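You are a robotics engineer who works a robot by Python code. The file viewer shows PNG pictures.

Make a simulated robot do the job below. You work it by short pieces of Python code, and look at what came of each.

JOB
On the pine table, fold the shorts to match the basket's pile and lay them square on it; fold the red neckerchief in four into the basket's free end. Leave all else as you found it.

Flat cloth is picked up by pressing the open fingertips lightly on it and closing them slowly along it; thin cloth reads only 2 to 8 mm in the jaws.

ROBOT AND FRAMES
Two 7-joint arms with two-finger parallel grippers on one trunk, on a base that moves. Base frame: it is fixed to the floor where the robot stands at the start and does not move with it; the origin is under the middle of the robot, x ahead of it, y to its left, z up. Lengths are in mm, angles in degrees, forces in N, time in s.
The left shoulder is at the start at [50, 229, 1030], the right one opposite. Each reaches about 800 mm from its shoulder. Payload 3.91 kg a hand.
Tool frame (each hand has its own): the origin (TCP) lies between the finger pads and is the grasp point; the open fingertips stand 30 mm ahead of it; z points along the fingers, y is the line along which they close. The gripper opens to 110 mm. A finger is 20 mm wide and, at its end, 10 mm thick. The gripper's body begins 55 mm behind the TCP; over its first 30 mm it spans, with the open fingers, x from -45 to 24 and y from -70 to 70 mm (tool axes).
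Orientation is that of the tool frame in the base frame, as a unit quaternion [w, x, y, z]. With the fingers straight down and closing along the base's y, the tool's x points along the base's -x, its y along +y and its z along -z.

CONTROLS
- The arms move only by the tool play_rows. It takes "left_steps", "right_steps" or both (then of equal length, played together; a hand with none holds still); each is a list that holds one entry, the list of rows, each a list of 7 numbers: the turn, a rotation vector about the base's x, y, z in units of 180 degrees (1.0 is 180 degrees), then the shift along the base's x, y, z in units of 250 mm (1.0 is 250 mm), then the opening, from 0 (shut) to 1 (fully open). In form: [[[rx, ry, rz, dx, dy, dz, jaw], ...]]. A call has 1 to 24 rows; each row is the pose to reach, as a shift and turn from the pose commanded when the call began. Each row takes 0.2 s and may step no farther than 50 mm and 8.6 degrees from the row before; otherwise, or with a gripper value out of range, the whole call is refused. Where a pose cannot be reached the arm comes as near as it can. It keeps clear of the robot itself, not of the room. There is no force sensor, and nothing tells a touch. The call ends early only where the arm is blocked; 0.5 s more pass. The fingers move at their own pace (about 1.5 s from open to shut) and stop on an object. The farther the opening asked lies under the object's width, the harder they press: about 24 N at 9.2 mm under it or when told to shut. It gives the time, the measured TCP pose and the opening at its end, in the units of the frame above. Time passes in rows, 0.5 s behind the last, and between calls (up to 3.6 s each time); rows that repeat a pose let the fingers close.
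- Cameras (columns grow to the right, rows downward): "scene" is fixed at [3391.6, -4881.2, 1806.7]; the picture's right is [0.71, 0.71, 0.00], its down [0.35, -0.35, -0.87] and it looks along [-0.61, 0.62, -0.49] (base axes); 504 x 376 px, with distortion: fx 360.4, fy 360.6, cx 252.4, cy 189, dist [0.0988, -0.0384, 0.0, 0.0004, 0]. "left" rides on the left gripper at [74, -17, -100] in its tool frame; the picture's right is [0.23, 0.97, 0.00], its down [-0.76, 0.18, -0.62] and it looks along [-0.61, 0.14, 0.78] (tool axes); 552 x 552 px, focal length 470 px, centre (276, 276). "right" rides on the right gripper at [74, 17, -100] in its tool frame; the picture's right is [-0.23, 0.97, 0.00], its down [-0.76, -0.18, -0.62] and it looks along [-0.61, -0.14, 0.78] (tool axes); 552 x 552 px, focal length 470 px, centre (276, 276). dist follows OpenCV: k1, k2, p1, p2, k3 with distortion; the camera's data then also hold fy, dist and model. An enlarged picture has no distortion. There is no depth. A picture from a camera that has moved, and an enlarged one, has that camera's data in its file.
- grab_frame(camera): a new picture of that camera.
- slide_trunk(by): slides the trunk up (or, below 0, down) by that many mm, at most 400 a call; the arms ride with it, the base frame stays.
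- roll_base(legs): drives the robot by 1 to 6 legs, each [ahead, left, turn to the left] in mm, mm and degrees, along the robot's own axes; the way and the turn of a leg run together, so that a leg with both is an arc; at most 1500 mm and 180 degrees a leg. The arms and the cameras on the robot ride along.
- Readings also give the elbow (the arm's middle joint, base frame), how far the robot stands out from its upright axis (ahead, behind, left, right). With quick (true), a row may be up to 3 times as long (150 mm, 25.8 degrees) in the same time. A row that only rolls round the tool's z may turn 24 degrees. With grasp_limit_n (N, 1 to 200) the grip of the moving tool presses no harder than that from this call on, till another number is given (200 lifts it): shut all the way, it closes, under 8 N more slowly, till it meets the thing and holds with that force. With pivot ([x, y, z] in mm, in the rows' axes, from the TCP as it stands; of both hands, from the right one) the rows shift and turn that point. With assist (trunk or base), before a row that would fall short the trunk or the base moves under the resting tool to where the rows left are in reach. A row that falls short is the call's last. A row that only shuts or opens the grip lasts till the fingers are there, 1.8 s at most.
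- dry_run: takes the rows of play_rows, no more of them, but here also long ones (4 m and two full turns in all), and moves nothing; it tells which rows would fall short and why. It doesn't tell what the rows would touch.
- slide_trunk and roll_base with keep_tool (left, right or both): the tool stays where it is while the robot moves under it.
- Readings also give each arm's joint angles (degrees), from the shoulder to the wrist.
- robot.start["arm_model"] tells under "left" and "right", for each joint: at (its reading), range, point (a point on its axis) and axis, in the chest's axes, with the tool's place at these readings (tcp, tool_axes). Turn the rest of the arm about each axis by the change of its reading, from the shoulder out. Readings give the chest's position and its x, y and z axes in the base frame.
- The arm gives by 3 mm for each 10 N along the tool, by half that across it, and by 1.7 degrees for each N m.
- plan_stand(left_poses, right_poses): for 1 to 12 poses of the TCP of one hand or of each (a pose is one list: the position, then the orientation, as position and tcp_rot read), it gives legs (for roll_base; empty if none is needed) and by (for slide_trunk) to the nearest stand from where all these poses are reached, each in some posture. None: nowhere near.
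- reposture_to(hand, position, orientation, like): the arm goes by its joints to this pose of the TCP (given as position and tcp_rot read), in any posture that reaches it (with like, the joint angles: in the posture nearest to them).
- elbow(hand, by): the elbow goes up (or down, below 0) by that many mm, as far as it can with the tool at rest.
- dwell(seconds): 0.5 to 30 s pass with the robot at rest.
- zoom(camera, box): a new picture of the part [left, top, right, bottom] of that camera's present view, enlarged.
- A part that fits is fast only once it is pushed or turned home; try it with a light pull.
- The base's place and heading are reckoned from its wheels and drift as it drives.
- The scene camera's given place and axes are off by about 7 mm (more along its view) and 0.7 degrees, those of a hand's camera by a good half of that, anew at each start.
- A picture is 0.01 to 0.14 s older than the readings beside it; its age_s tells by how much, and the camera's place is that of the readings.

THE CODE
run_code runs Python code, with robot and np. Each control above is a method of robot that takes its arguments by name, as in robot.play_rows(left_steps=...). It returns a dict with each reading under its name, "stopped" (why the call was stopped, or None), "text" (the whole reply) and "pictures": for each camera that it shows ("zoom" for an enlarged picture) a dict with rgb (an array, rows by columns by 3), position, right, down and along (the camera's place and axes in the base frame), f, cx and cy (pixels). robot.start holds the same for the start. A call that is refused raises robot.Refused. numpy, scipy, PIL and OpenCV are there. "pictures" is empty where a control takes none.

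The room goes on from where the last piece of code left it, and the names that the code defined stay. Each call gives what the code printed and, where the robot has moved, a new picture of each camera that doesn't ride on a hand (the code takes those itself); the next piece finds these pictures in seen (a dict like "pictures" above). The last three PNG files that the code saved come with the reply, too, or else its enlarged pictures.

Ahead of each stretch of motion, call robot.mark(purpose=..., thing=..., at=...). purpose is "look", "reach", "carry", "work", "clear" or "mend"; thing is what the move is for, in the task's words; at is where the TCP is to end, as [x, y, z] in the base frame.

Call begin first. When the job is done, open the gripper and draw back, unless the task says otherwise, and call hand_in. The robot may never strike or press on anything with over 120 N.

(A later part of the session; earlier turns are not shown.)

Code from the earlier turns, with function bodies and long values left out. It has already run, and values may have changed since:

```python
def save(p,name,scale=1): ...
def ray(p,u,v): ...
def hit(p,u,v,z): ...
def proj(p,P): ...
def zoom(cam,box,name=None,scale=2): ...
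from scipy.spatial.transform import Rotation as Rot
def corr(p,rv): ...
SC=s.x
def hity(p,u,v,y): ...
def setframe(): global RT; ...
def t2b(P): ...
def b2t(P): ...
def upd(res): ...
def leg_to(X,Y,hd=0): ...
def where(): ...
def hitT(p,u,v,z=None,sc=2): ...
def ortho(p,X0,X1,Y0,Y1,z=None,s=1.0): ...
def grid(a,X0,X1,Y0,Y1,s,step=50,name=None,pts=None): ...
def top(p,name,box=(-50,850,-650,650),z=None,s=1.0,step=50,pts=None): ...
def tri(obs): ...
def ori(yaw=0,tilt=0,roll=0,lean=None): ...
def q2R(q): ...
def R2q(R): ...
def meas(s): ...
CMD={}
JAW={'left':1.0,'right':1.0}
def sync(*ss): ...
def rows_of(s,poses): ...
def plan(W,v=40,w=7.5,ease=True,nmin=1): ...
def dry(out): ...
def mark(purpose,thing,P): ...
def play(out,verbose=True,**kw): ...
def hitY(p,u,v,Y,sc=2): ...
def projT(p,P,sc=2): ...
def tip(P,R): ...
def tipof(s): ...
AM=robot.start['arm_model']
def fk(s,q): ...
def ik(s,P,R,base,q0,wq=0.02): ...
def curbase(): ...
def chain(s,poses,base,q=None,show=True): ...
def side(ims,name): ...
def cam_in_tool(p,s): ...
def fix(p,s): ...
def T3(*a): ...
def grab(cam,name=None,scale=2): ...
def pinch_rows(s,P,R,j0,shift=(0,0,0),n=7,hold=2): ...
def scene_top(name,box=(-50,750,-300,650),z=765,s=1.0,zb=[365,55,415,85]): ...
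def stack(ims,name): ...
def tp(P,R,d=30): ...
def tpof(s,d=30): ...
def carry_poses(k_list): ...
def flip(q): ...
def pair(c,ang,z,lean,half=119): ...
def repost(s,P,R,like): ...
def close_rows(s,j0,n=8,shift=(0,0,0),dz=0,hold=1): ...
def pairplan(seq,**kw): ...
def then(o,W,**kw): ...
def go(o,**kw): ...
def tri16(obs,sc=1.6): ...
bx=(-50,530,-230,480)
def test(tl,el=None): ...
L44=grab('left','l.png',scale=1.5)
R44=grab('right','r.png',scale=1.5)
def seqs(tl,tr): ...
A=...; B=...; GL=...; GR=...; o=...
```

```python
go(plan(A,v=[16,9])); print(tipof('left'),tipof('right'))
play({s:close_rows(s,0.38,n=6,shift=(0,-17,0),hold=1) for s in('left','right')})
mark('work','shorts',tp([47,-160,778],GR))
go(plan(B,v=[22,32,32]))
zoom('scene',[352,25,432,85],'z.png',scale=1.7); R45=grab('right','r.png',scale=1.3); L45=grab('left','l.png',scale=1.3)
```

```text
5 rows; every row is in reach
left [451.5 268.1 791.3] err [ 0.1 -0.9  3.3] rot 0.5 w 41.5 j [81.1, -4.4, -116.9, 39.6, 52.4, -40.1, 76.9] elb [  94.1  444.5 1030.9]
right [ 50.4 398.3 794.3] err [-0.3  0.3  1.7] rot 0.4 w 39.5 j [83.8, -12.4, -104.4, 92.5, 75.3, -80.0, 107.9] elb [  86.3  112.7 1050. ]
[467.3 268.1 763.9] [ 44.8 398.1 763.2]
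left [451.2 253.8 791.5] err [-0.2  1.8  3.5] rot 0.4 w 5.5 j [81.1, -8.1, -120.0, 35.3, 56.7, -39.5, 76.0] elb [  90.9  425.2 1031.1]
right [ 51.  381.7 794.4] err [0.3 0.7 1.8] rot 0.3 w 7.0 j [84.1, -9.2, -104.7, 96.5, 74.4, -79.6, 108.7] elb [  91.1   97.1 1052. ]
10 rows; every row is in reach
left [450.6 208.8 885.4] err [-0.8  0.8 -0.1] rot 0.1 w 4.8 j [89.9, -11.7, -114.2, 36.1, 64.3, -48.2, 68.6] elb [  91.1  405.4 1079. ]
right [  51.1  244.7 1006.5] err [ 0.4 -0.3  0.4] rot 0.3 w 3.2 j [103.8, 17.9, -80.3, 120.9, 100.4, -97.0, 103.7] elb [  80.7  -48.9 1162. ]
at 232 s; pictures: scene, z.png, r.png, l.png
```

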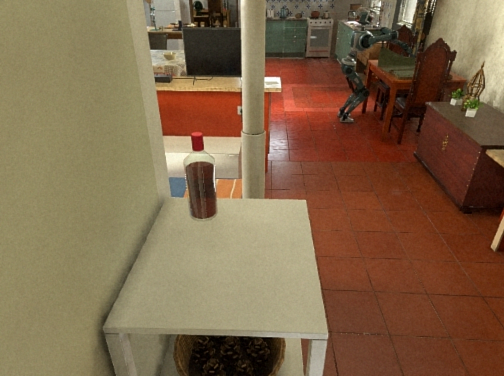

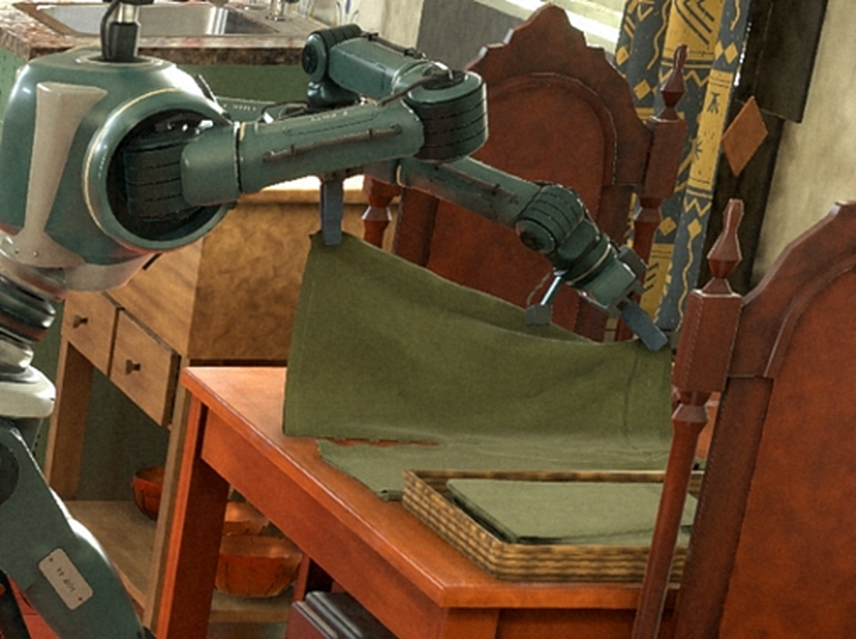

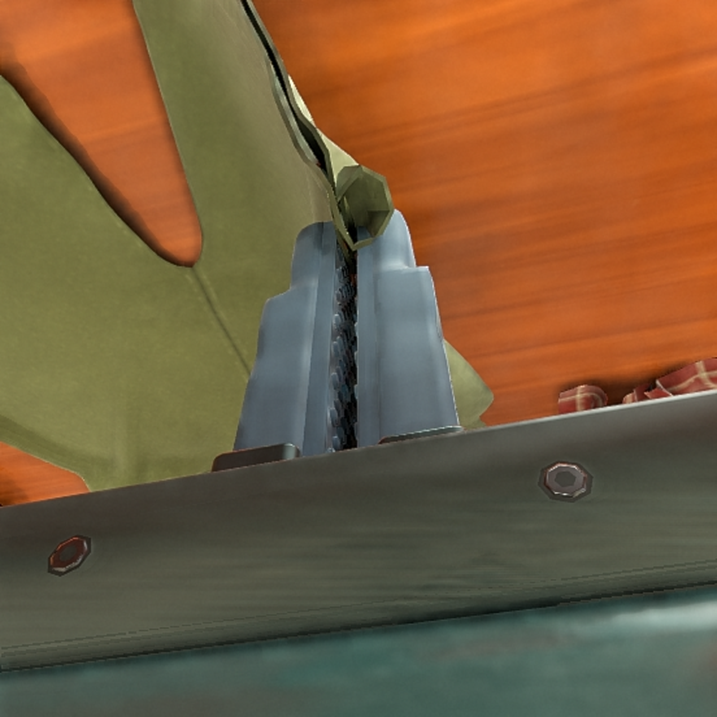

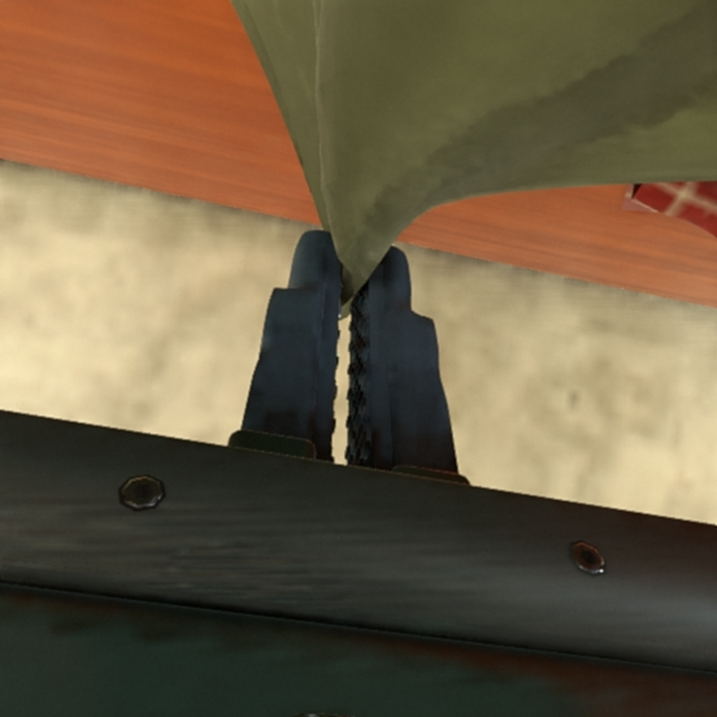

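```python
r=upd(robot.roll_base(legs=[[0,-205,0]])); print(r['stopped'],r.get('cut short')); sync()
print(tipof('left'),tipof('right'))
r=upd(robot.roll_base(legs=[leg_to(-215,-50)],keep_tool='both')); print(r['stopped'],r.get('cut short')); sync(); where()
print(tipof('left'),tipof('right'))
def lean2(R,deg,az): a=np.radians(az); return Rot.from_rotvec(np.radians(deg)*np.array([np.sin(a),-np.cos(a),0]))*R
EL=lean2(ori(0,42),32,90); ER=lean2(ori(0,4),45,90)
o=plan({'left':[(tp([471,-12,842],EL),lean2(ori(0,45),16,90),0),(tp([471,-22,822],EL),EL,0)],'right':[(tp([47,-50,925],ER),lean2(ori(0,6),25,90),0),(tp([47,-118,845],ER),ER,0)]},v=28)
dry(o)
```

```text
None None
[465.3   5.1 857.3] [ 45.1  42.2 975.4]
None None
base T [-219.2  -50.5    0. ] hd -0.4 chest z 1087.8 stands [700.0, 300.0, 350.0, 300.0] t 237.3
left [449.2   4.  884.9] w 4.8 j [98.1, 12.2, -118.1, 73.5, 53.0, -50.5, 85.6] elb [ 136.7  225.1 1121.9]
right [  50.9   40.2 1006.2] w 3.2 j [106.2, -3.7, -80.9, 108.4, 100.2, -95.6, 112.9] elb [ 125.8 -241.  1177. ]
[464.8   4.  857.4] [ 45.3  40.1 975.1]
10 rows; right hand would fall short: row 6, 7, 8, 9, 10 (row 6: joint 4 at its end (1 is at the shoulder); short by 4.0 mm and 1.0 degrees; the last pose is in reach with the trunk moved by 50.0 mm; with assist the robot looks for a place from which the rows are in reach)
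at 237 s; pictures: scene
```

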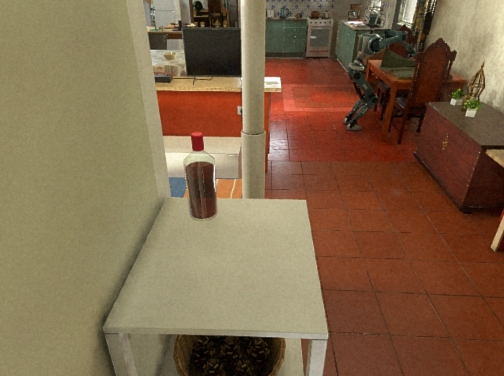

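```python
def lowest(s,P,R):
    M=R.as_matrix(); pts=[(x,y,z) for x in(-45,24) for y in(-70,70) for z in(-55,-85)]
    cy=-17 if s=='left' else 17
    cam=[(74+a,cy+b,-100+c) for a in(-18,18) for b in(-18,18) for c in(-18,18)]
    B=np.array(pts)@M.T+P; C=np.array(cam)@M.T+P
    return B[np.argmin(B[:,2])],C[np.argmin(C[:,2])]
EL=lean2(ori(0,38),28,90); ER=lean2(ori(0,-6),30,90)
print(lowest('left',tp([471,-42,780],EL),EL),lowest('right',tp([47,-165,780],ER),ER))
o=plan({'left':[(tp([470,-10,842],EL),lean2(ori(0,43),14,90),0),(tp([470,-22,822],EL),EL,0)],'right':[(tp([46,-45,925],ER),lean2(ori(0,0),16,90),0),(tp([46,-115,845],ER),ER,0)]},v=28)
go(o)
z46=corr(zoom('scene',[362,45,422,90],'z.png',scale=1.7),SC); R46=grab('right','r.png',scale=1.3); L46=grab('left','l.png',scale=1.3)
```

```text
(array([ 399.8, -128.3,  793.2]), array([329.5, -87.7, 791.5])) (array([ 100.6, -265.5,  814.1]), array([   3. , -224.5,  881. ]))
9 rows; every row is in reach
left [450.9 -33.  843.3] err [-0.6  0.1  0.4] rot 0.4 w 4.5 j [89.0, -11.9, -121.4, 40.3, 64.7, -68.4, 57.5] elb [ 130.6   96.3 1072. ]
right [  49.2 -129.1  871.1] err [0.1 0.8 0.3] rot 0.3 w 3.0 j [71.1, 53.9, -83.1, 139.1, 86.3, -64.1, 80.4] elb [  18.3 -519.5 1025.9]
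at 240 s; pictures: scene, z.png, r.png, l.png
```

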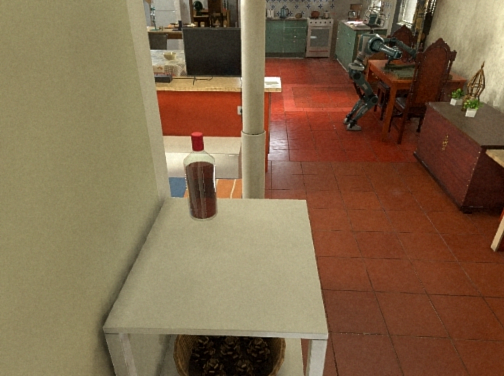

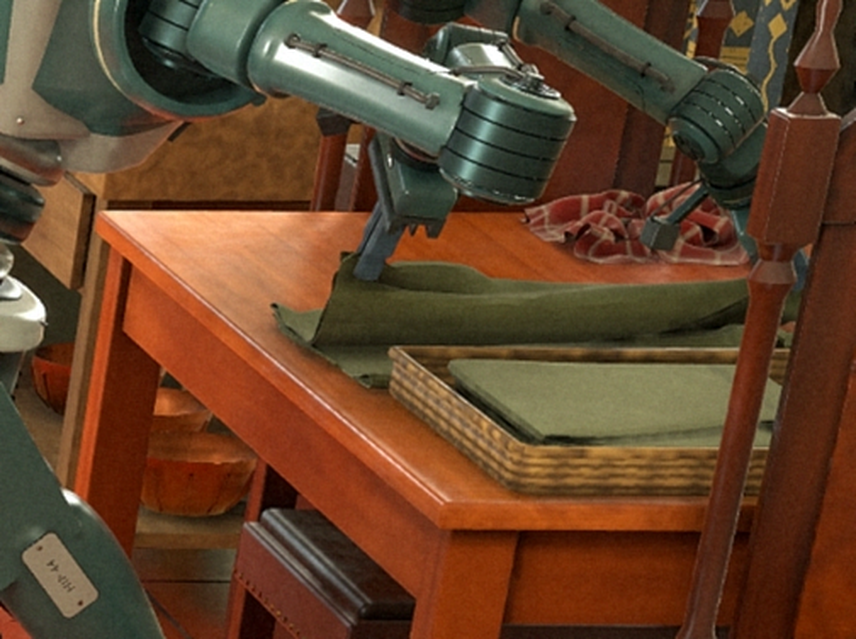

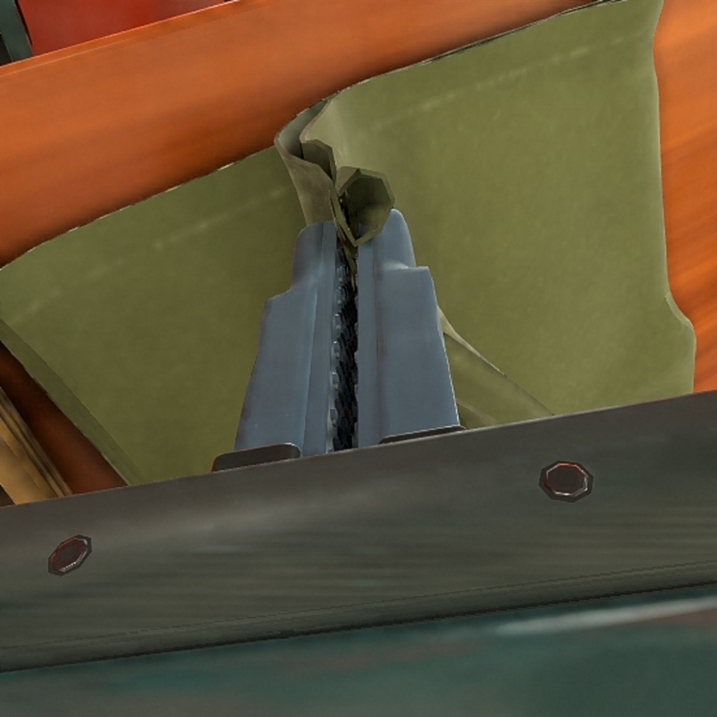

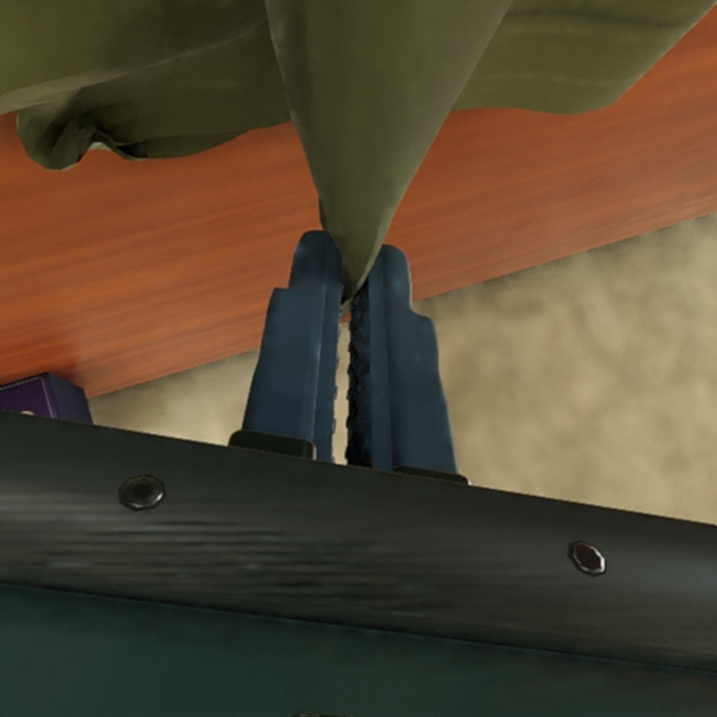

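```python
h=lambda p,u,v,z,sc=1.3: hitT(p,u,v,z,sc)
print('inseam',[h(R46,u,v,770) for u,v in[(662,2),(655,70),(668,290),(692,335),(694,388)]])
print('lower hem corner',h(R46,0,270,766),'hem',h(R46,275,147,766),h(R46,330,96,770),h(R46,600,2,770))
print('waist fold',h(L46,610,105,772),h(L46,715,8,772),'low corner',h(L46,20,140,770),h(L46,55,168,778))
```

```text
inseam [array([ 29.7,  77.6, 770. ]), array([ 55.2,  74.6, 770. ]), array([170.1,  88.8, 770. ]), array([209.7, 110.8, 770. ]), array([251.6, 116.2, 770. ])]
lower hem corner [  39.2 -193.5  766. ] hem [  32.8 -100.4  766. ] [ 22.6 -78.2 770. ] [ 22.   43.2 770. ]
waist fold [518.1 112.6 772. ] [470.  119.3 772. ] low corner [473.2 -89.  770. ] [474.8 -83.3 778. ]
at 240 s; pictures: none, as the robot has not moved
```

```python
o=plan({'left':[(tp([470,-38,798],EL),EL,0),(tp([470,-52,783],EL),EL,0)],'right':[(tp([47,-146,803],ER),ER,0),(tp([48,-164,781],ER),ER,0)]},v=16)
go(o)
o={s:[(CMD[s][0]+[0,-2*k,1.2*k],CMD[s][1],j) for k,j in((1,0.12),(3,0.24),(6,0.32))] for s in('left','right')}
o=then(o,{'left':[(tp([462,-75,830],EL),EL,0.4),([330,20,980],ori(0,15),0.8),([230,60,1060],ori(0,0),1.0)],'right':[(tp([48,-185,830],ER),ER,0.4),([60,-170,950],ori(0,-5),0.8),([60,-110,1050],ori(0,-4),1.0)]},v=[22,40,40])
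mark('clear','shorts',[60,-110,1050])
go(o)
R47=grab('right'); L47=grab('left'); bx=(-20,540,-240,200)
side([top(R47,None,box=bx,z=770,s=1.4),top(L47,None,box=bx,z=770,s=1.4)],'t.png'); zoom('scene',[365,55,415,92],'z.png',scale=1.7)
```

```text
7 rows; every row is in reach
left [450.5 -63.1 804.1] err [-1.   0.   0.2] rot 0.4 w 4.8 j [78.1, -23.6, -121.4, 16.7, 63.5, -63.9, 49.8] elb [ 100.3   37.8 1021. ]
right [  50.9 -178.7  807.5] err [-0.2  0.2  0.7] rot 0.3 w 3.2 j [63.7, 64.2, -89.5, 135.8, 82.1, -56.2, 65.4] elb [ -32.7 -550.7 1019.9]
15 rows; left hand would fall short: row 3, 4 (row 3: joint 2 at its end (1 is at the shoulder); short by 8.0 mm and 0.0 degrees; another posture of the arm reaches the last pose; with assist the robot looks for a place from which the rows are in reach)
Traceback (most recent call last):
  File "code76", line 7, in <module>
    go(o)
    ~~^^^
  File "code58", line 4, in go
    if 'every row' not in d['text']: raise SystemExit('not in reach')
                                     ^^^^^^^^^^^^^^^^^^^^^^^^^^^^^^^^
SystemExit: not in reach
at 242 s; pictures: scene
```

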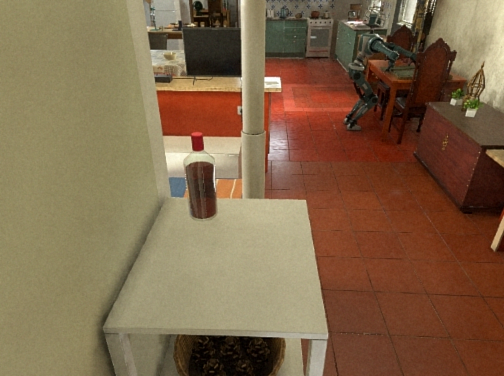

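```python
o={'left':[(CMD['left'][0]+[-1.5*k,0,1.5*k],EL,j) for k,j in((1,0.12),(3,0.24),(6,0.32))],'right':[(CMD['right'][0]+[0,-2*k,1.2*k],ER,j) for k,j in((1,0.12),(3,0.24),(6,0.32))]}
o=then(o,{'left':[(tp([440,-55,835],EL),EL,0.4),([330,20,980],ori(0,15),0.8),([230,60,1060],ori(0,0),1.0)],'right':[(tp([48,-185,830],ER),ER,0.4),([60,-170,950],ori(0,-5),0.8),([60,-110,1050],ori(0,-4),1.0)]},v=[22,40,40])
go(o)
R47=grab('right'); L47=grab('left'); bx=(-20,540,-240,200)
side([top(R47,None,box=bx,z=770,s=1.4),top(L47,None,box=bx,z=770,s=1.4)],'t.png'); zoom('scene',[365,55,415,92],'z.png',scale=1.7)
```

```text
15 rows; every row is in reach
left [ 229.3   60.4 1060.9] err [-0.7  0.4  0.9] rot 0.2 w 110.0 j [108.5, 30.8, -84.8, 94.1, 107.2, -102.9, 66.0] elb [  93.6  318.5 1177. ]
right [  60.1 -109.2 1050.4] err [0.1 0.8 0.4] rot 0.2 w 107.8 j [105.0, 25.8, -72.9, 121.2, 118.6, -101.8, 100.9] elb [ 106.1 -398.4 1167.7]
at 246 s; pictures: scene, t.png, z.png
```

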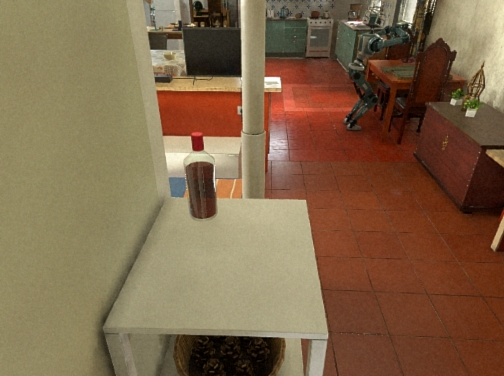

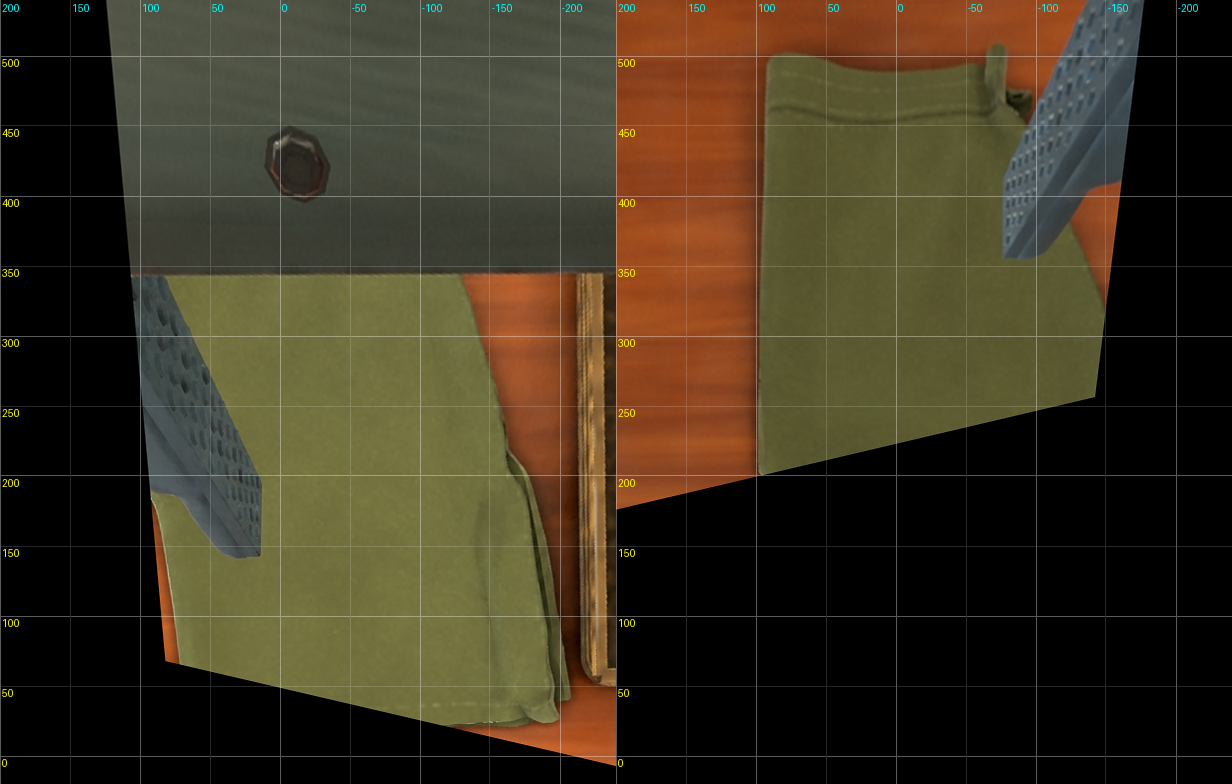

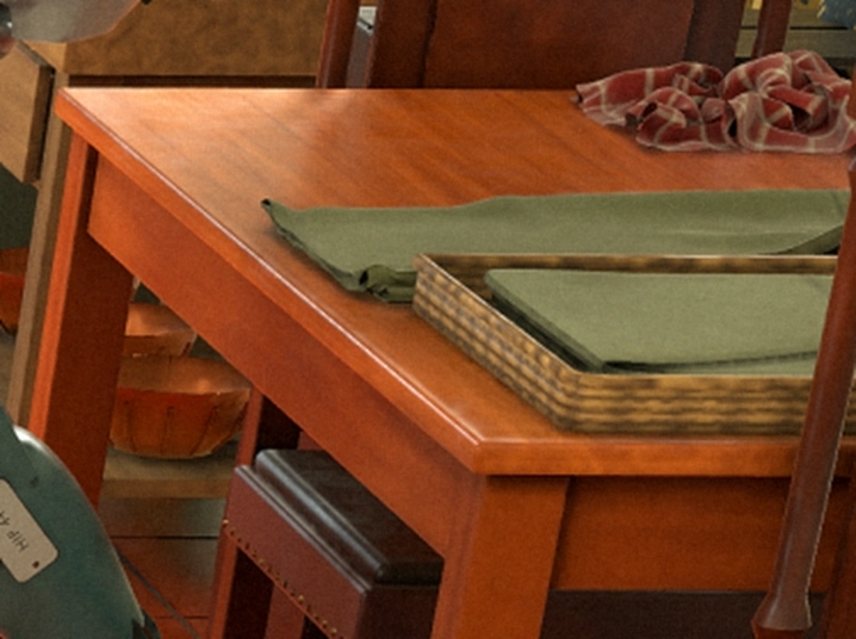

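```python
GL=ori(-90,0); GR=ori(90,0)
o=plan({'left':[([220,74,930],ori(-50,0),0.9),(tp([216,77,805],GL),GL,0.86)],'right':[([160,-130,930],ori(50,0),0.9),(tp([216,-138,805],GR),GR,0.86)]},w=8.2)
mark('reach','shorts',tp([216,77,762],GL))
go(o)
L48=grab('left'); R48=grab('right','r.png',scale=1.4)
side([top(L48,None,box=(120,320,-10,150),z=770,s=2.6,step=25),top(R48,None,box=(120,320,-220,-40),z=768,s=2.6,step=25)],'t.png')
```

```text
12 rows; every row is in reach
left [215.6  77.  834.4] err [-0.4  0.  -0.6] rot 0.2 w 95.8 j [84.3, 37.0, -94.6, 105.3, 83.3, -83.5, -20.8] elb [  90.2  348.2 1061. ]
right [ 215.7 -137.1  834.9] err [-0.3  0.9 -0.1] rot 0.2 w 95.5 j [80.5, 29.5, -89.8, 101.8, 80.8, -87.4, -17.6] elb [ 105.5 -416.2 1041.9]
at 249 s; pictures: scene, r.png, t.png
```

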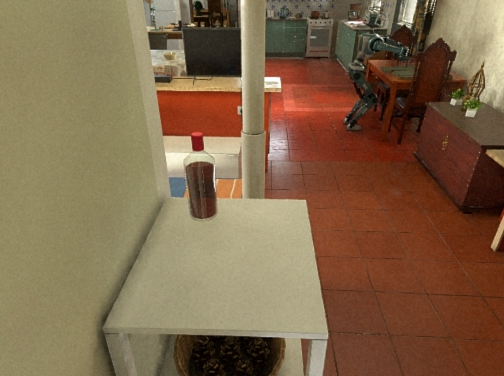

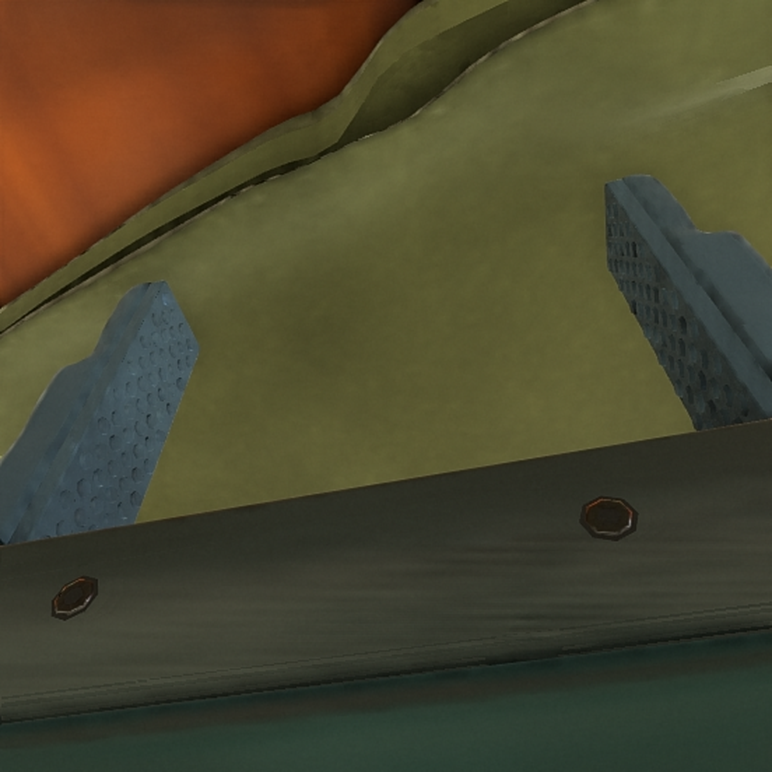

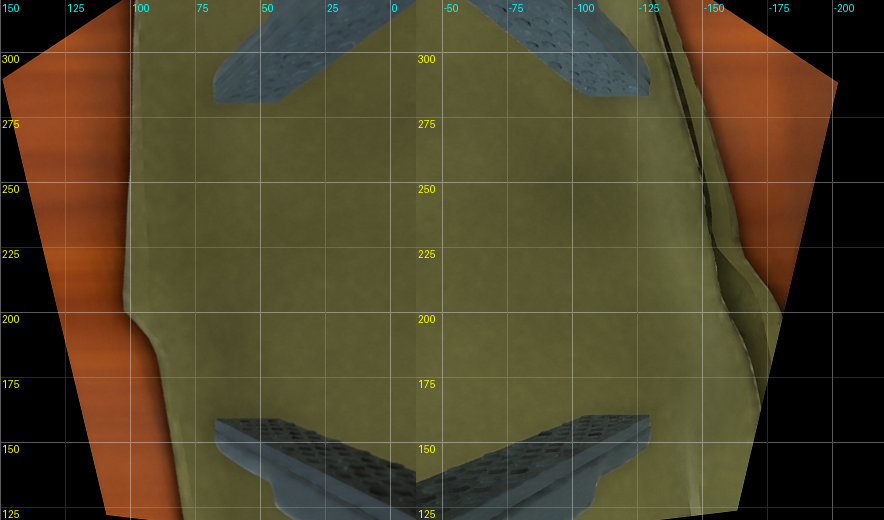

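```python
go(plan({'left':[(tp([216,76,780],GL),GL,0.86),(tp([216,76,761.5],GL),GL,0.86)],'right':[(tp([216,-134,780],GR),GR,0.86),(tp([216,-134,761.5],GR),GR,0.86)]},v=[16,9]))
print(tpof('left'),tpof('right'))
play({s:close_rows(s,0.86,n=13,dz=-1.0,hold=1) for s in('left','right')})
mark('work','shorts',tp([216,76,1080],GL))
go(plan({'left':[(tp([216,76,830],GL),GL,0)],'right':[(tp([216,-134,830],GR),GR,0)]},v=18))
L49=grab('left','l.png',scale=1.4); R49=grab('right','r.png',scale=1.4); zoom('scene',[372,50,412,80],'z.png',scale=1.7)
```

```text
5 rows; every row is in reach
left [215.9  76.  794.9] err [-0.1 -0.   3.4] rot 0.3 w 97.8 j [81.0, 35.9, -97.7, 103.2, 79.6, -79.1, -21.0] elb [  91.   343.2 1044.1]
right [ 216.4 -132.6  796.4] err [0.4 1.4 4.9] rot 0.4 w 94.8 j [77.4, 28.3, -92.9, 99.3, 77.4, -83.0, -18.2] elb [ 105.5 -410.5 1026.1]
[216.   76.  764.9] [ 216.6 -132.6  766.4]
left [216.8  75.4 795.1] err [ 0.8 -0.6  4.6] rot 0.5 w 8.8 j [80.8, 36.0, -97.4, 103.1, 79.5, -78.9, -21.4] elb [  91.   343.2 1044.1]
right [ 216.  -132.8  797.2] err [-0.   1.2  6.7] rot 0.6 w 14.5 j [77.3, 28.4, -92.6, 99.5, 77.4, -83.0, -18.2] elb [ 104.8 -411.3 1024.9]
5 rows; every row is in reach
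left [215.5  76.  860.5] err [-0.5  0.   0.5] rot 0.2 w 8.5 j [87.6, 37.2, -93.9, 106.1, 86.7, -85.3, -20.9] elb [  90.9  348.8 1076. ]
right [ 215.3 -133.4  860.6] err [-0.7  0.6  0.6] rot 0.3 w 13.0 j [83.6, 29.3, -88.9, 102.4, 84.2, -89.0, -17.2] elb [ 108.4 -414.8 1057. ]
at 258 s; pictures: scene, l.png, r.png, z.png
```

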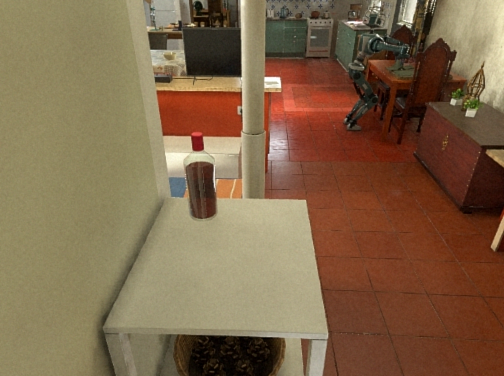

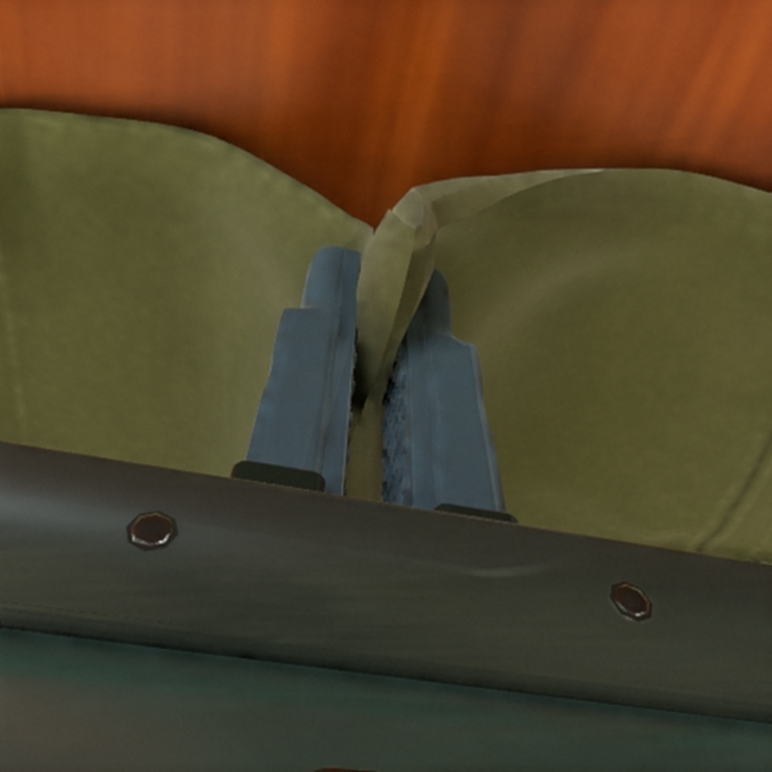

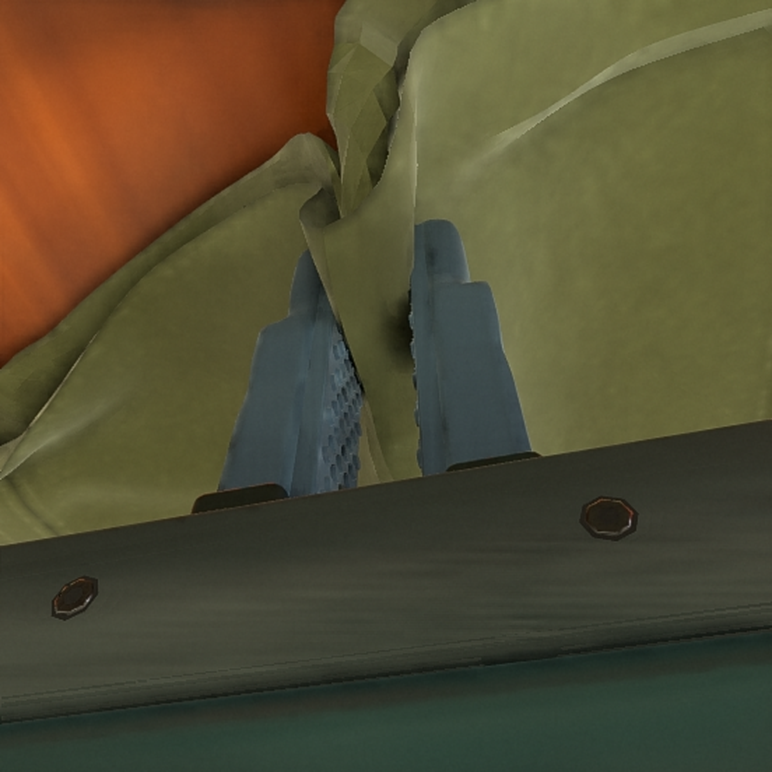

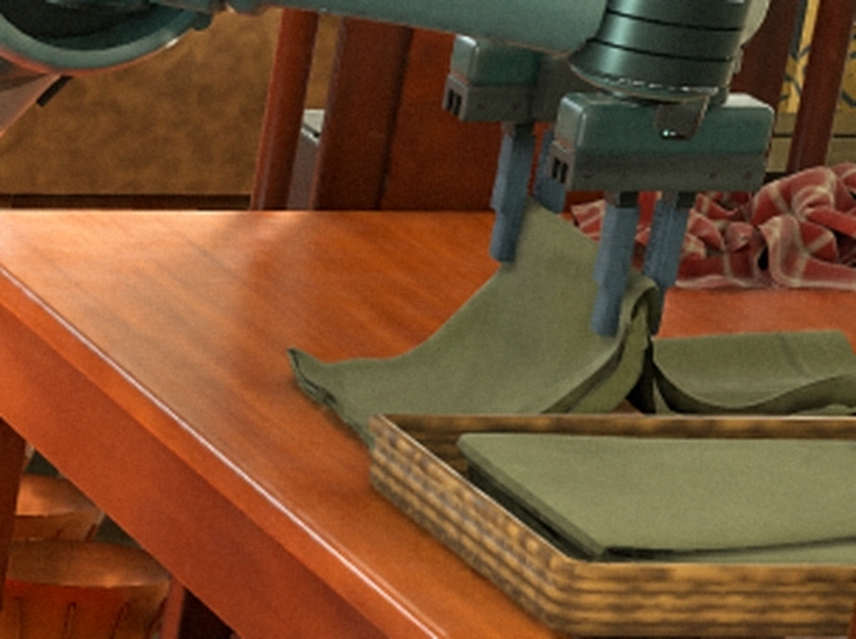

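```python
print(where())
for s in ('left','right'):
    print(s,tipof(s),JAW[s])
```

```text
base T [-219.2  -50.4    0. ] hd -0.4 chest z 1087.8 stands [490.0, 300.0, 460.0, 420.0] t 258.5
left [215.5  76.  860.5] w 8.5 j [87.6, 37.2, -93.9, 106.1, 86.7, -85.3, -20.9] elb [  90.9  348.8 1076. ]
right [ 215.3 -133.4  860.6] w 13.0 j [83.6, 29.3, -88.9, 102.4, 84.2, -89.0, -17.2] elb [ 108.4 -414.8 1057. ]
None
left [215.5  76.2 830.5] 0.0
right [ 215.3 -133.7  830.6] 0.0
at 258 s; pictures: none, as the robot has not moved
```

```python
pl=grab('left','l.png',2); pr=grab('right','r.png',2)
z=zoom('scene',[355,25,445,92],'z.png',2)
```

```text
at 258 s; pictures: l.png, r.png, z.png
```

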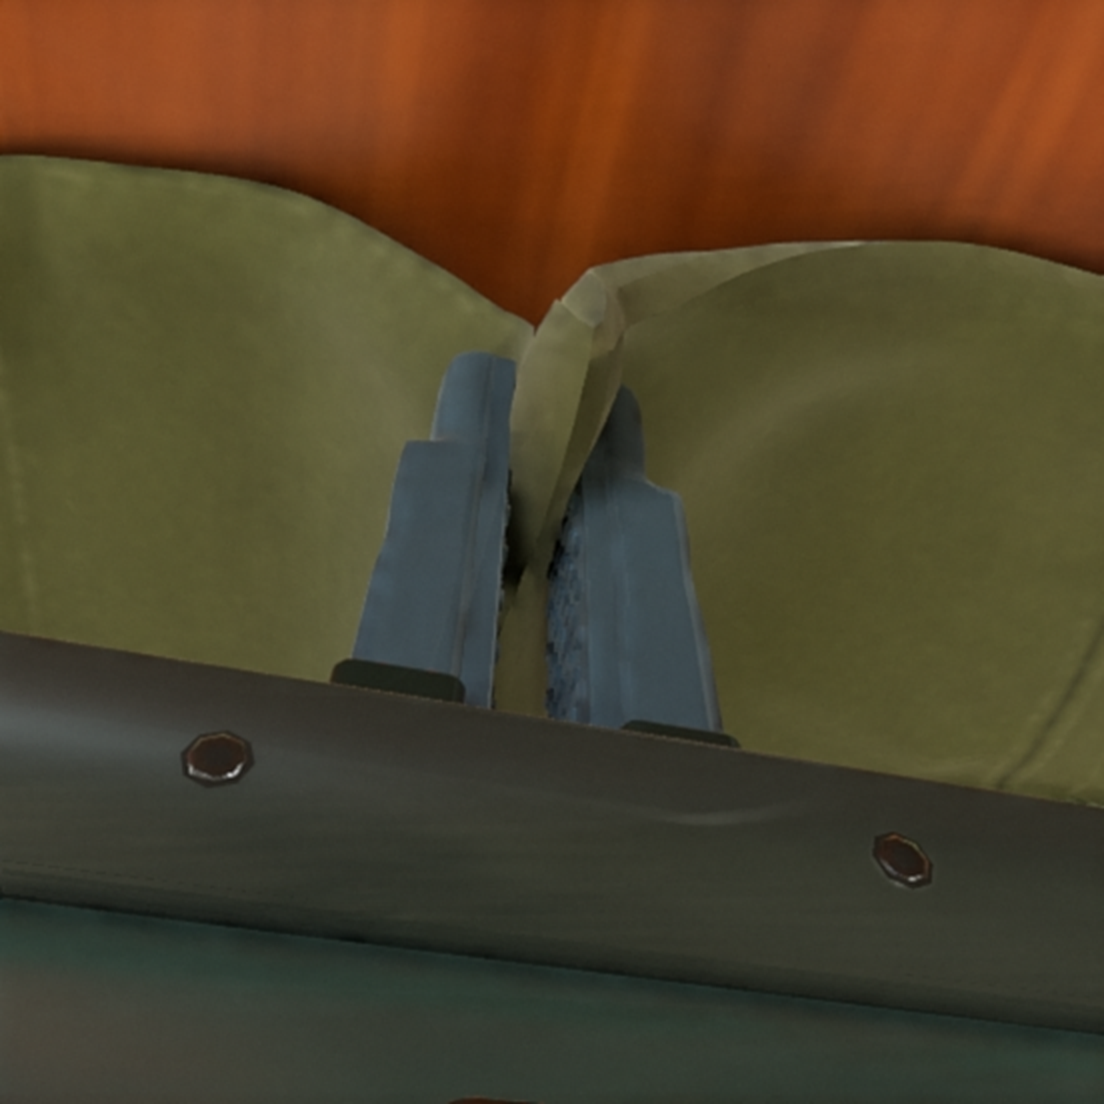

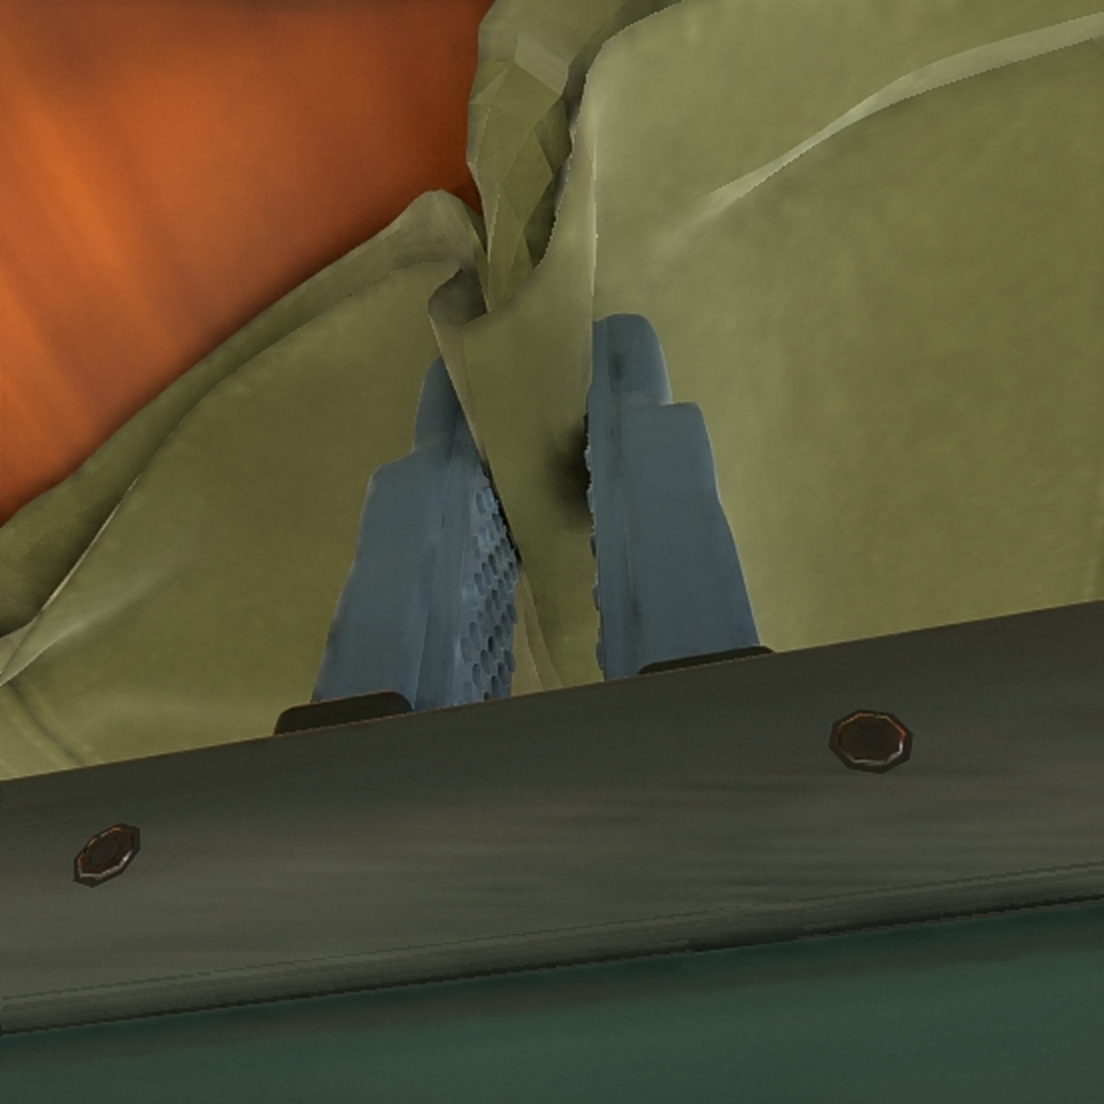

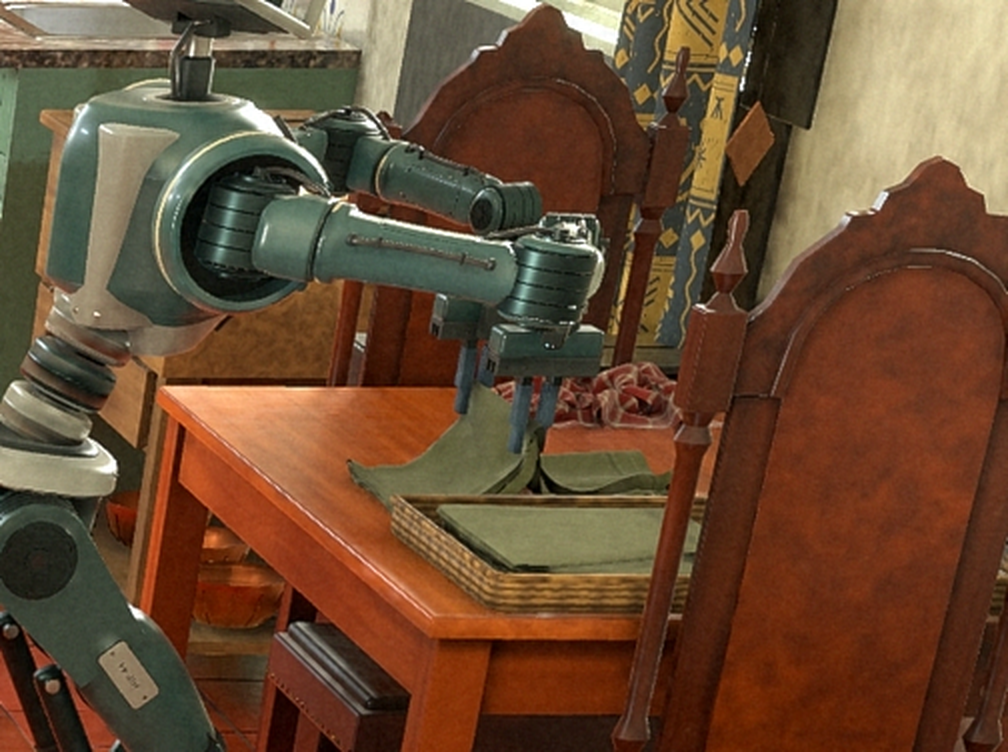

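```python
o=pairplan([pair((218,-29),90,930,3,105),pair((235,-29),90,1080,15,105)],v=28)
d=dry(o)
```

```text
10 rows; every row is in reach
at 258 s; pictures: scene
```

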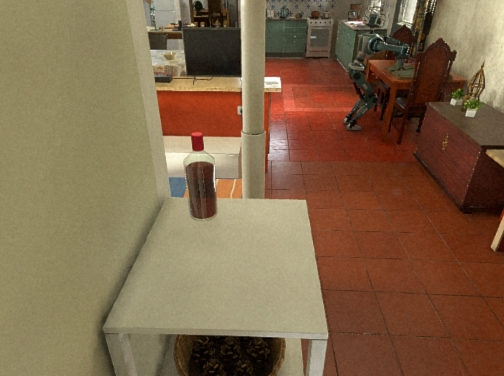

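```python
b0=curbase()
seq0=[pair((218,-29),90,930,3,105),pair((235,-29),90,1080,15,105)]
qs={}
for i,s in enumerate(('left','right')):
    qs[s]=chain(s,[p[i] for p in seq0],b0)
B=(-290,-270,0,b0[3])
seq=[pair((165,-249),90,1080,15,105),pair((300,-320),90,1080,18,105),pair((430,-373),90,1065,25,105),pair((425,-373),90,1030,25,105),pair((330,-373),90,950,30,105),pair((230,-373),90,880,38,105),pair((160,-373),90,830,45,105),pair((122,-373),90,812,45,105),pair((90,-373),90,850,45,105)]
for i,s in enumerate(('left','right')):
    chain(s,[p[i] for p in seq],B,qs[s])
```

```text
left [216.4  76.  960. ] q [ 97.  38. -88. 108.  95. -94. -20.] err 0.0 0.0 elb [  88.3  351.1 1122. ]
left [ 227.2   76.  1109. ] q [ 113.   35.  -80.  102.   99. -103.  -21.] err 0.0 0.0 elb [  75.9  340.5 1192.3]
right [ 216.4 -134.   960. ] q [ 93.  29. -83. 103.  92. -97. -16.] err 0.0 0.0 elb [ 108.3 -414.9 1106.4]
right [ 227.2 -134.  1109. ] q [ 109.   27.  -75.   98.   96. -106.  -18.] err 0.0 0.0 elb [  97.6 -402.8 1184.4]
left [ 157.2 -144.  1109. ] q [ 112.   35.  -80.  102.   99. -103.  -22.] err 0.0 0.0 elb [   4.2  120.  1192.7]
left [ 290.7 -215.  1108.5] q [111.  12. -86.  63.  90. -96. -39.] err 0.0 0.0 elb [  47.     3.8 1198.1]
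left [ 417.3 -268.  1092.2] q [107. -17. -89.   8.  86. -80. -65.] err 24.0 2.9 elb [  38.3 -150.3 1172.1]
left [ 412.3 -268.  1057.2] q [104. -17. -91.   8.  86. -78. -65.] err 14.5 1.7 elb [  41.6 -152.7 1156.8]
left [ 315. -268.  976.] q [101.   9. -96.  73.  74. -76. -24.] err 0.0 0.0 elb [  64.4  -10.7 1142.2]
left [ 211.5 -268.   903.6] q [  95.   16. -102.  104.   54.  -80.    5.] err 0.0 0.0 elb [  62.7   25.5 1110.3]
left [ 138.8 -268.   851.2] q [  89.   13. -109.  118.   37.  -89.   23.] err 0.0 0.0 elb [  65.7   12.9 1073.6]
left [ 100.8 -268.   833.2] q [  86.   11. -111.  122.   34.  -95.   29.] err 0.0 0.0 elb [  66.3    1.2 1056.9]
left [  68.8 -268.   871.2] q [  88.   10. -107.  129.   39. -102.   31.] err 0.0 0.0 elb [  68.4   -7.  1071.5]
right [ 157.2 -354.  1109. ] q [ 109.   27.  -75.   98.   96. -106.  -17.] err 0.0 0.0 elb [  28.2 -622.8 1184. ]
right [ 290.7 -425.  1108.5] q [107.  26. -80.  71.  86. -99. -45.] err 0.0 0.0 elb [  32.2 -619.4 1176.6]
right [ 417.3 -478.  1092.2] q [106.  10. -83.  26.  81. -84. -75.] err 0.0 0.0 elb [  56.5 -535.8 1172.8]
right [ 412.3 -478.  1057.2] q [102.  17. -84.  38.  80. -82. -68.] err 0.0 0.0 elb [  55.7 -568.5 1152.7]
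right [ 315. -478.  976.] q [ 94.  41. -86.  89.  70. -77. -40.] err 0.0 0.0 elb [   6.7 -687.  1105.5]
right [ 211.5 -478.   903.6] q [ 84.  55. -89. 121.  49. -73. -18.] err 0.0 0.0 elb [ -48.1 -742.4 1066.8]
right [ 138.8 -478.   851.2] q [ 72.  61. -95. 136.  23. -75.  -4.] err 0.0 0.0 elb [ -82.4 -761.5 1035.4]
right [ 100.8 -478.   833.2] q [ 68.  63. -98. 141.  15. -77.   1.] err 0.0 0.0 elb [ -95.2 -766.6 1025.3]
right [  68.8 -478.   871.2] q [  84.   62. -109.  144.   24.  -79.    5.] err 31.0 1.5 elb [ -77.4 -762.7 1064.3]
at 258 s; pictures: none, as the robot has not moved
```

```python
for B in [(-280,-310,0,b0[3]),(-290,-340,0,b0[3])]:
    print(B)
    seq=[pair((235+B[0]-b0[0],-29+B[1]-b0[1]),90,1080,15,105),pair((300,-340),90,1080,18,105),pair((418,-373),90,1060,27,105),pair((408,-373),90,1030,27,105),pair((310,-373),90,955,32,105),pair((220,-373),90,885,38,105),pair((160,-373),90,832,45,105),pair((122,-373),90,812,45,105),pair((85,-373),90,850,40,105),pair((80,-373),90,900,20,105)]
    for i,s in enumerate(('left','right')):
        chain(s,[p[i] for p in seq],B,qs[s])
print(AM['left']['range'],AM['right']['range'])
```

```text
(-280, -310, 0, 1087.8)
left [ 166.4 -183.6 1109. ] q [ 113.   35.  -80.  102.   99. -103.  -22.] err 0.0 0.0 elb [  13.8   80.5 1192.7]
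left [ 290.7 -235.  1108.5] q [111.  17. -85.  68.  90. -96. -38.] err 0.0 0.0 elb [  52.7  -12.  1196.6]
left [ 404.4 -268.  1086.7] q [107.  -5. -89.  27.  84. -82. -58.] err 0.0 0.0 elb [  63.8 -128.1 1177.3]
left [ 394.4 -268.  1056.7] q [105.   1. -91.  41.  83. -80. -50.] err 0.0 0.0 elb [  70.4  -93.9 1166. ]
left [ 294.1 -268.   980.4] q [100.  19. -94.  88.  70. -78. -18.] err 0.0 0.0 elb [  64.3    3.6 1140.4]
left [ 201.5 -268.   908.6] q [  94.   24. -100.  114.   52.  -83.    5.] err 0.0 0.0 elb [  60.4   28.1 1104.6]
left [ 138.8 -268.   853.2] q [  86.   22. -108.  125.   33.  -91.   21.] err 0.0 0.0 elb [  63.9   16.9 1063.3]
left [ 100.8 -268.   833.2] q [  83.   20. -111.  129.   29.  -96.   26.] err 0.0 0.0 elb [  65.1    5.6 1043.8]
left [  65.7 -268.   873. ] q [  86.   19. -103.  136.   41. -102.   27.] err 0.0 0.0 elb [  67.9    2.6 1060. ]
left [  69.7 -268.   928.2] q [ 89.  24. -85. 129.  72. -99.  12.] err 0.0 0.0 elb [  61.5   26.3 1082.4]
right [ 166.4 -393.6 1109. ] q [ 109.   27.  -75.   99.   96. -106.  -17.] err 0.0 0.0 elb [  38.2 -662.7 1184.1]
right [ 290.7 -445.  1108.5] q [108.  25. -80.  74.  87. -99. -42.] err 0.0 0.0 elb [  44.7 -652.4 1178.2]
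right [ 404.4 -478.  1086.7] q [104.  17. -83.  46.  79. -84. -60.] err 0.0 0.0 elb [  62.6 -608.3 1165.9]
right [ 394.4 -478.  1056.7] q [102.  21. -84.  55.  78. -82. -55.] err 0.0 0.0 elb [  60.2 -630.4 1150.3]
right [ 294.1 -478.   980.4] q [ 95.  40. -86.  98.  67. -79. -30.] err 0.0 0.0 elb [  20.3 -721.7 1109. ]
right [ 201.5 -478.   908.6] q [ 85.  50. -91. 124.  48. -79. -11.] err 0.0 0.0 elb [ -14.2 -761.8 1070.3]
right [ 138.8 -478.   853.2] q [ 75.  53. -98. 137.  23. -82.   2.] err 0.0 0.0 elb [ -33.9 -773.1 1030.9]
right [ 100.8 -478.   833.2] q [  70.   53. -102.  142.   15.  -86.    6.] err 0.0 0.0 elb [ -41.4 -774.8 1015. ]
right [  65.7 -478.   873. ] q [  92.   48. -112.  144.   35.  -86.   14.] err 26.6 1.9 elb [  -8.5 -756.8 1086.2]
right [  69.7 -478.   928.2] q [102.  53. -98. 141.  76. -85.  -2.] err 0.0 0.0 elb [ -32.6 -775.7 1126.5]
(-290, -340, 0, 1087.8)
left [ 156.4 -213.6 1109. ] q [ 113.   35.  -80.  102.   99. -103.  -22.] err 0.0 0.0 elb [   3.8   50.5 1192.7]
left [ 290.7 -235.  1108.5] q [110.  20. -85.  68.  90. -96. -42.] err 0.0 0.0 elb [  39.2  -25.  1193.4]
left [ 404.4 -268.  1086.7] q [107.  -2. -89.  26.  84. -81. -61.] err 0.0 0.0 elb [  56.1 -143.9 1176.1]
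left [ 394.4 -268.  1056.7] q [104.   4. -90.  40.  83. -79. -53.] err 0.0 0.0 elb [  61.1 -108.  1164.2]
left [ 294.1 -268.   980.4] q [100.  24. -94.  89.  69. -77. -22.] err 0.0 0.0 elb [  48.    -4.9 1136. ]
left [ 201.5 -268.   908.6] q [ 93.  30. -99. 115.  51. -81.   1.] err 0.0 0.0 elb [  38.5   26.4 1098.6]
left [ 138.8 -268.   853.2] q [  85.   29. -107.  127.   30.  -89.   16.] err 0.0 0.0 elb [  38.7   22.7 1056.4]
left [ 100.8 -268.   833.2] q [  81.   27. -110.  132.   25.  -94.   21.] err 0.0 0.0 elb [  39.4   15.2 1037.4]
left [  65.7 -268.   873. ] q [  84.   27. -103.  139.   38. -100.   22.] err 0.0 0.0 elb [  42.9   13.4 1055.5]
left [  69.7 -268.   928.2] q [ 89.  31. -85. 131.  72. -97.   8.] err 0.0 0.0 elb [  36.8   30.1 1083.7]
right [ 156.4 -423.6 1109. ] q [ 109.   27.  -75.   99.   96. -106.  -17.] err 0.0 0.0 elb [  28.2 -692.7 1184.1]
right [ 290.7 -445.  1108.5] q [108.  19. -81.  68.  86. -99. -42.] err 0.0 0.0 elb [  43.5 -653.5 1182.5]
right [ 404.4 -478.  1086.7] q [105.  10. -84.  38.  80. -83. -62.] err 0.0 0.0 elb [  58.  -601.4 1169.3]
right [ 394.4 -478.  1056.7] q [102.  15. -85.  49.  78. -81. -56.] err 0.0 0.0 elb [  57.8 -628.  1153.8]
right [ 294.1 -478.   980.4] q [ 95.  34. -88.  94.  67. -79. -29.] err 0.0 0.0 elb [  26.5 -726.5 1113.5]
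right [ 201.5 -478.   908.6] q [ 87.  43. -92. 120.  48. -80.  -8.] err 0.0 0.0 elb [  -0.3 -766.1 1073.5]
right [ 138.8 -478.   853.2] q [  77.   45. -100.  133.   25.  -85.    5.] err 0.0 0.0 elb [ -14.1 -774.8 1032. ]
right [ 100.8 -478.   833.2] q [  73.   45. -103.  138.   18.  -89.   10.] err 0.0 0.0 elb [ -18.9 -774.6 1014.7]
right [  65.7 -478.   873. ] q [  84.   43. -104.  144.   35.  -93.   14.] err 9.1 0.7 elb [  -2.  -766.7 1059.7]
right [  69.7 -478.   928.2] q [ 93.  46. -88. 137.  74. -92.   0.] err 0.0 0.0 elb [ -10.6 -778.2 1098.6]
[[-66.0, 170.0], [-23.0, 147.0], [-147.0, 147.0], [2.0, 144.0], [-164.0, 164.0], [-115.0, 115.0], [-172.0, 172.0]] [[-66.0, 170.0], [-23.0, 147.0], [-147.0, 147.0], [2.0, 144.0], [-164.0, 164.0], [-115.0, 115.0], [-172.0, 172.0]]
at 258 s; pictures: none, as the robot has not moved
```

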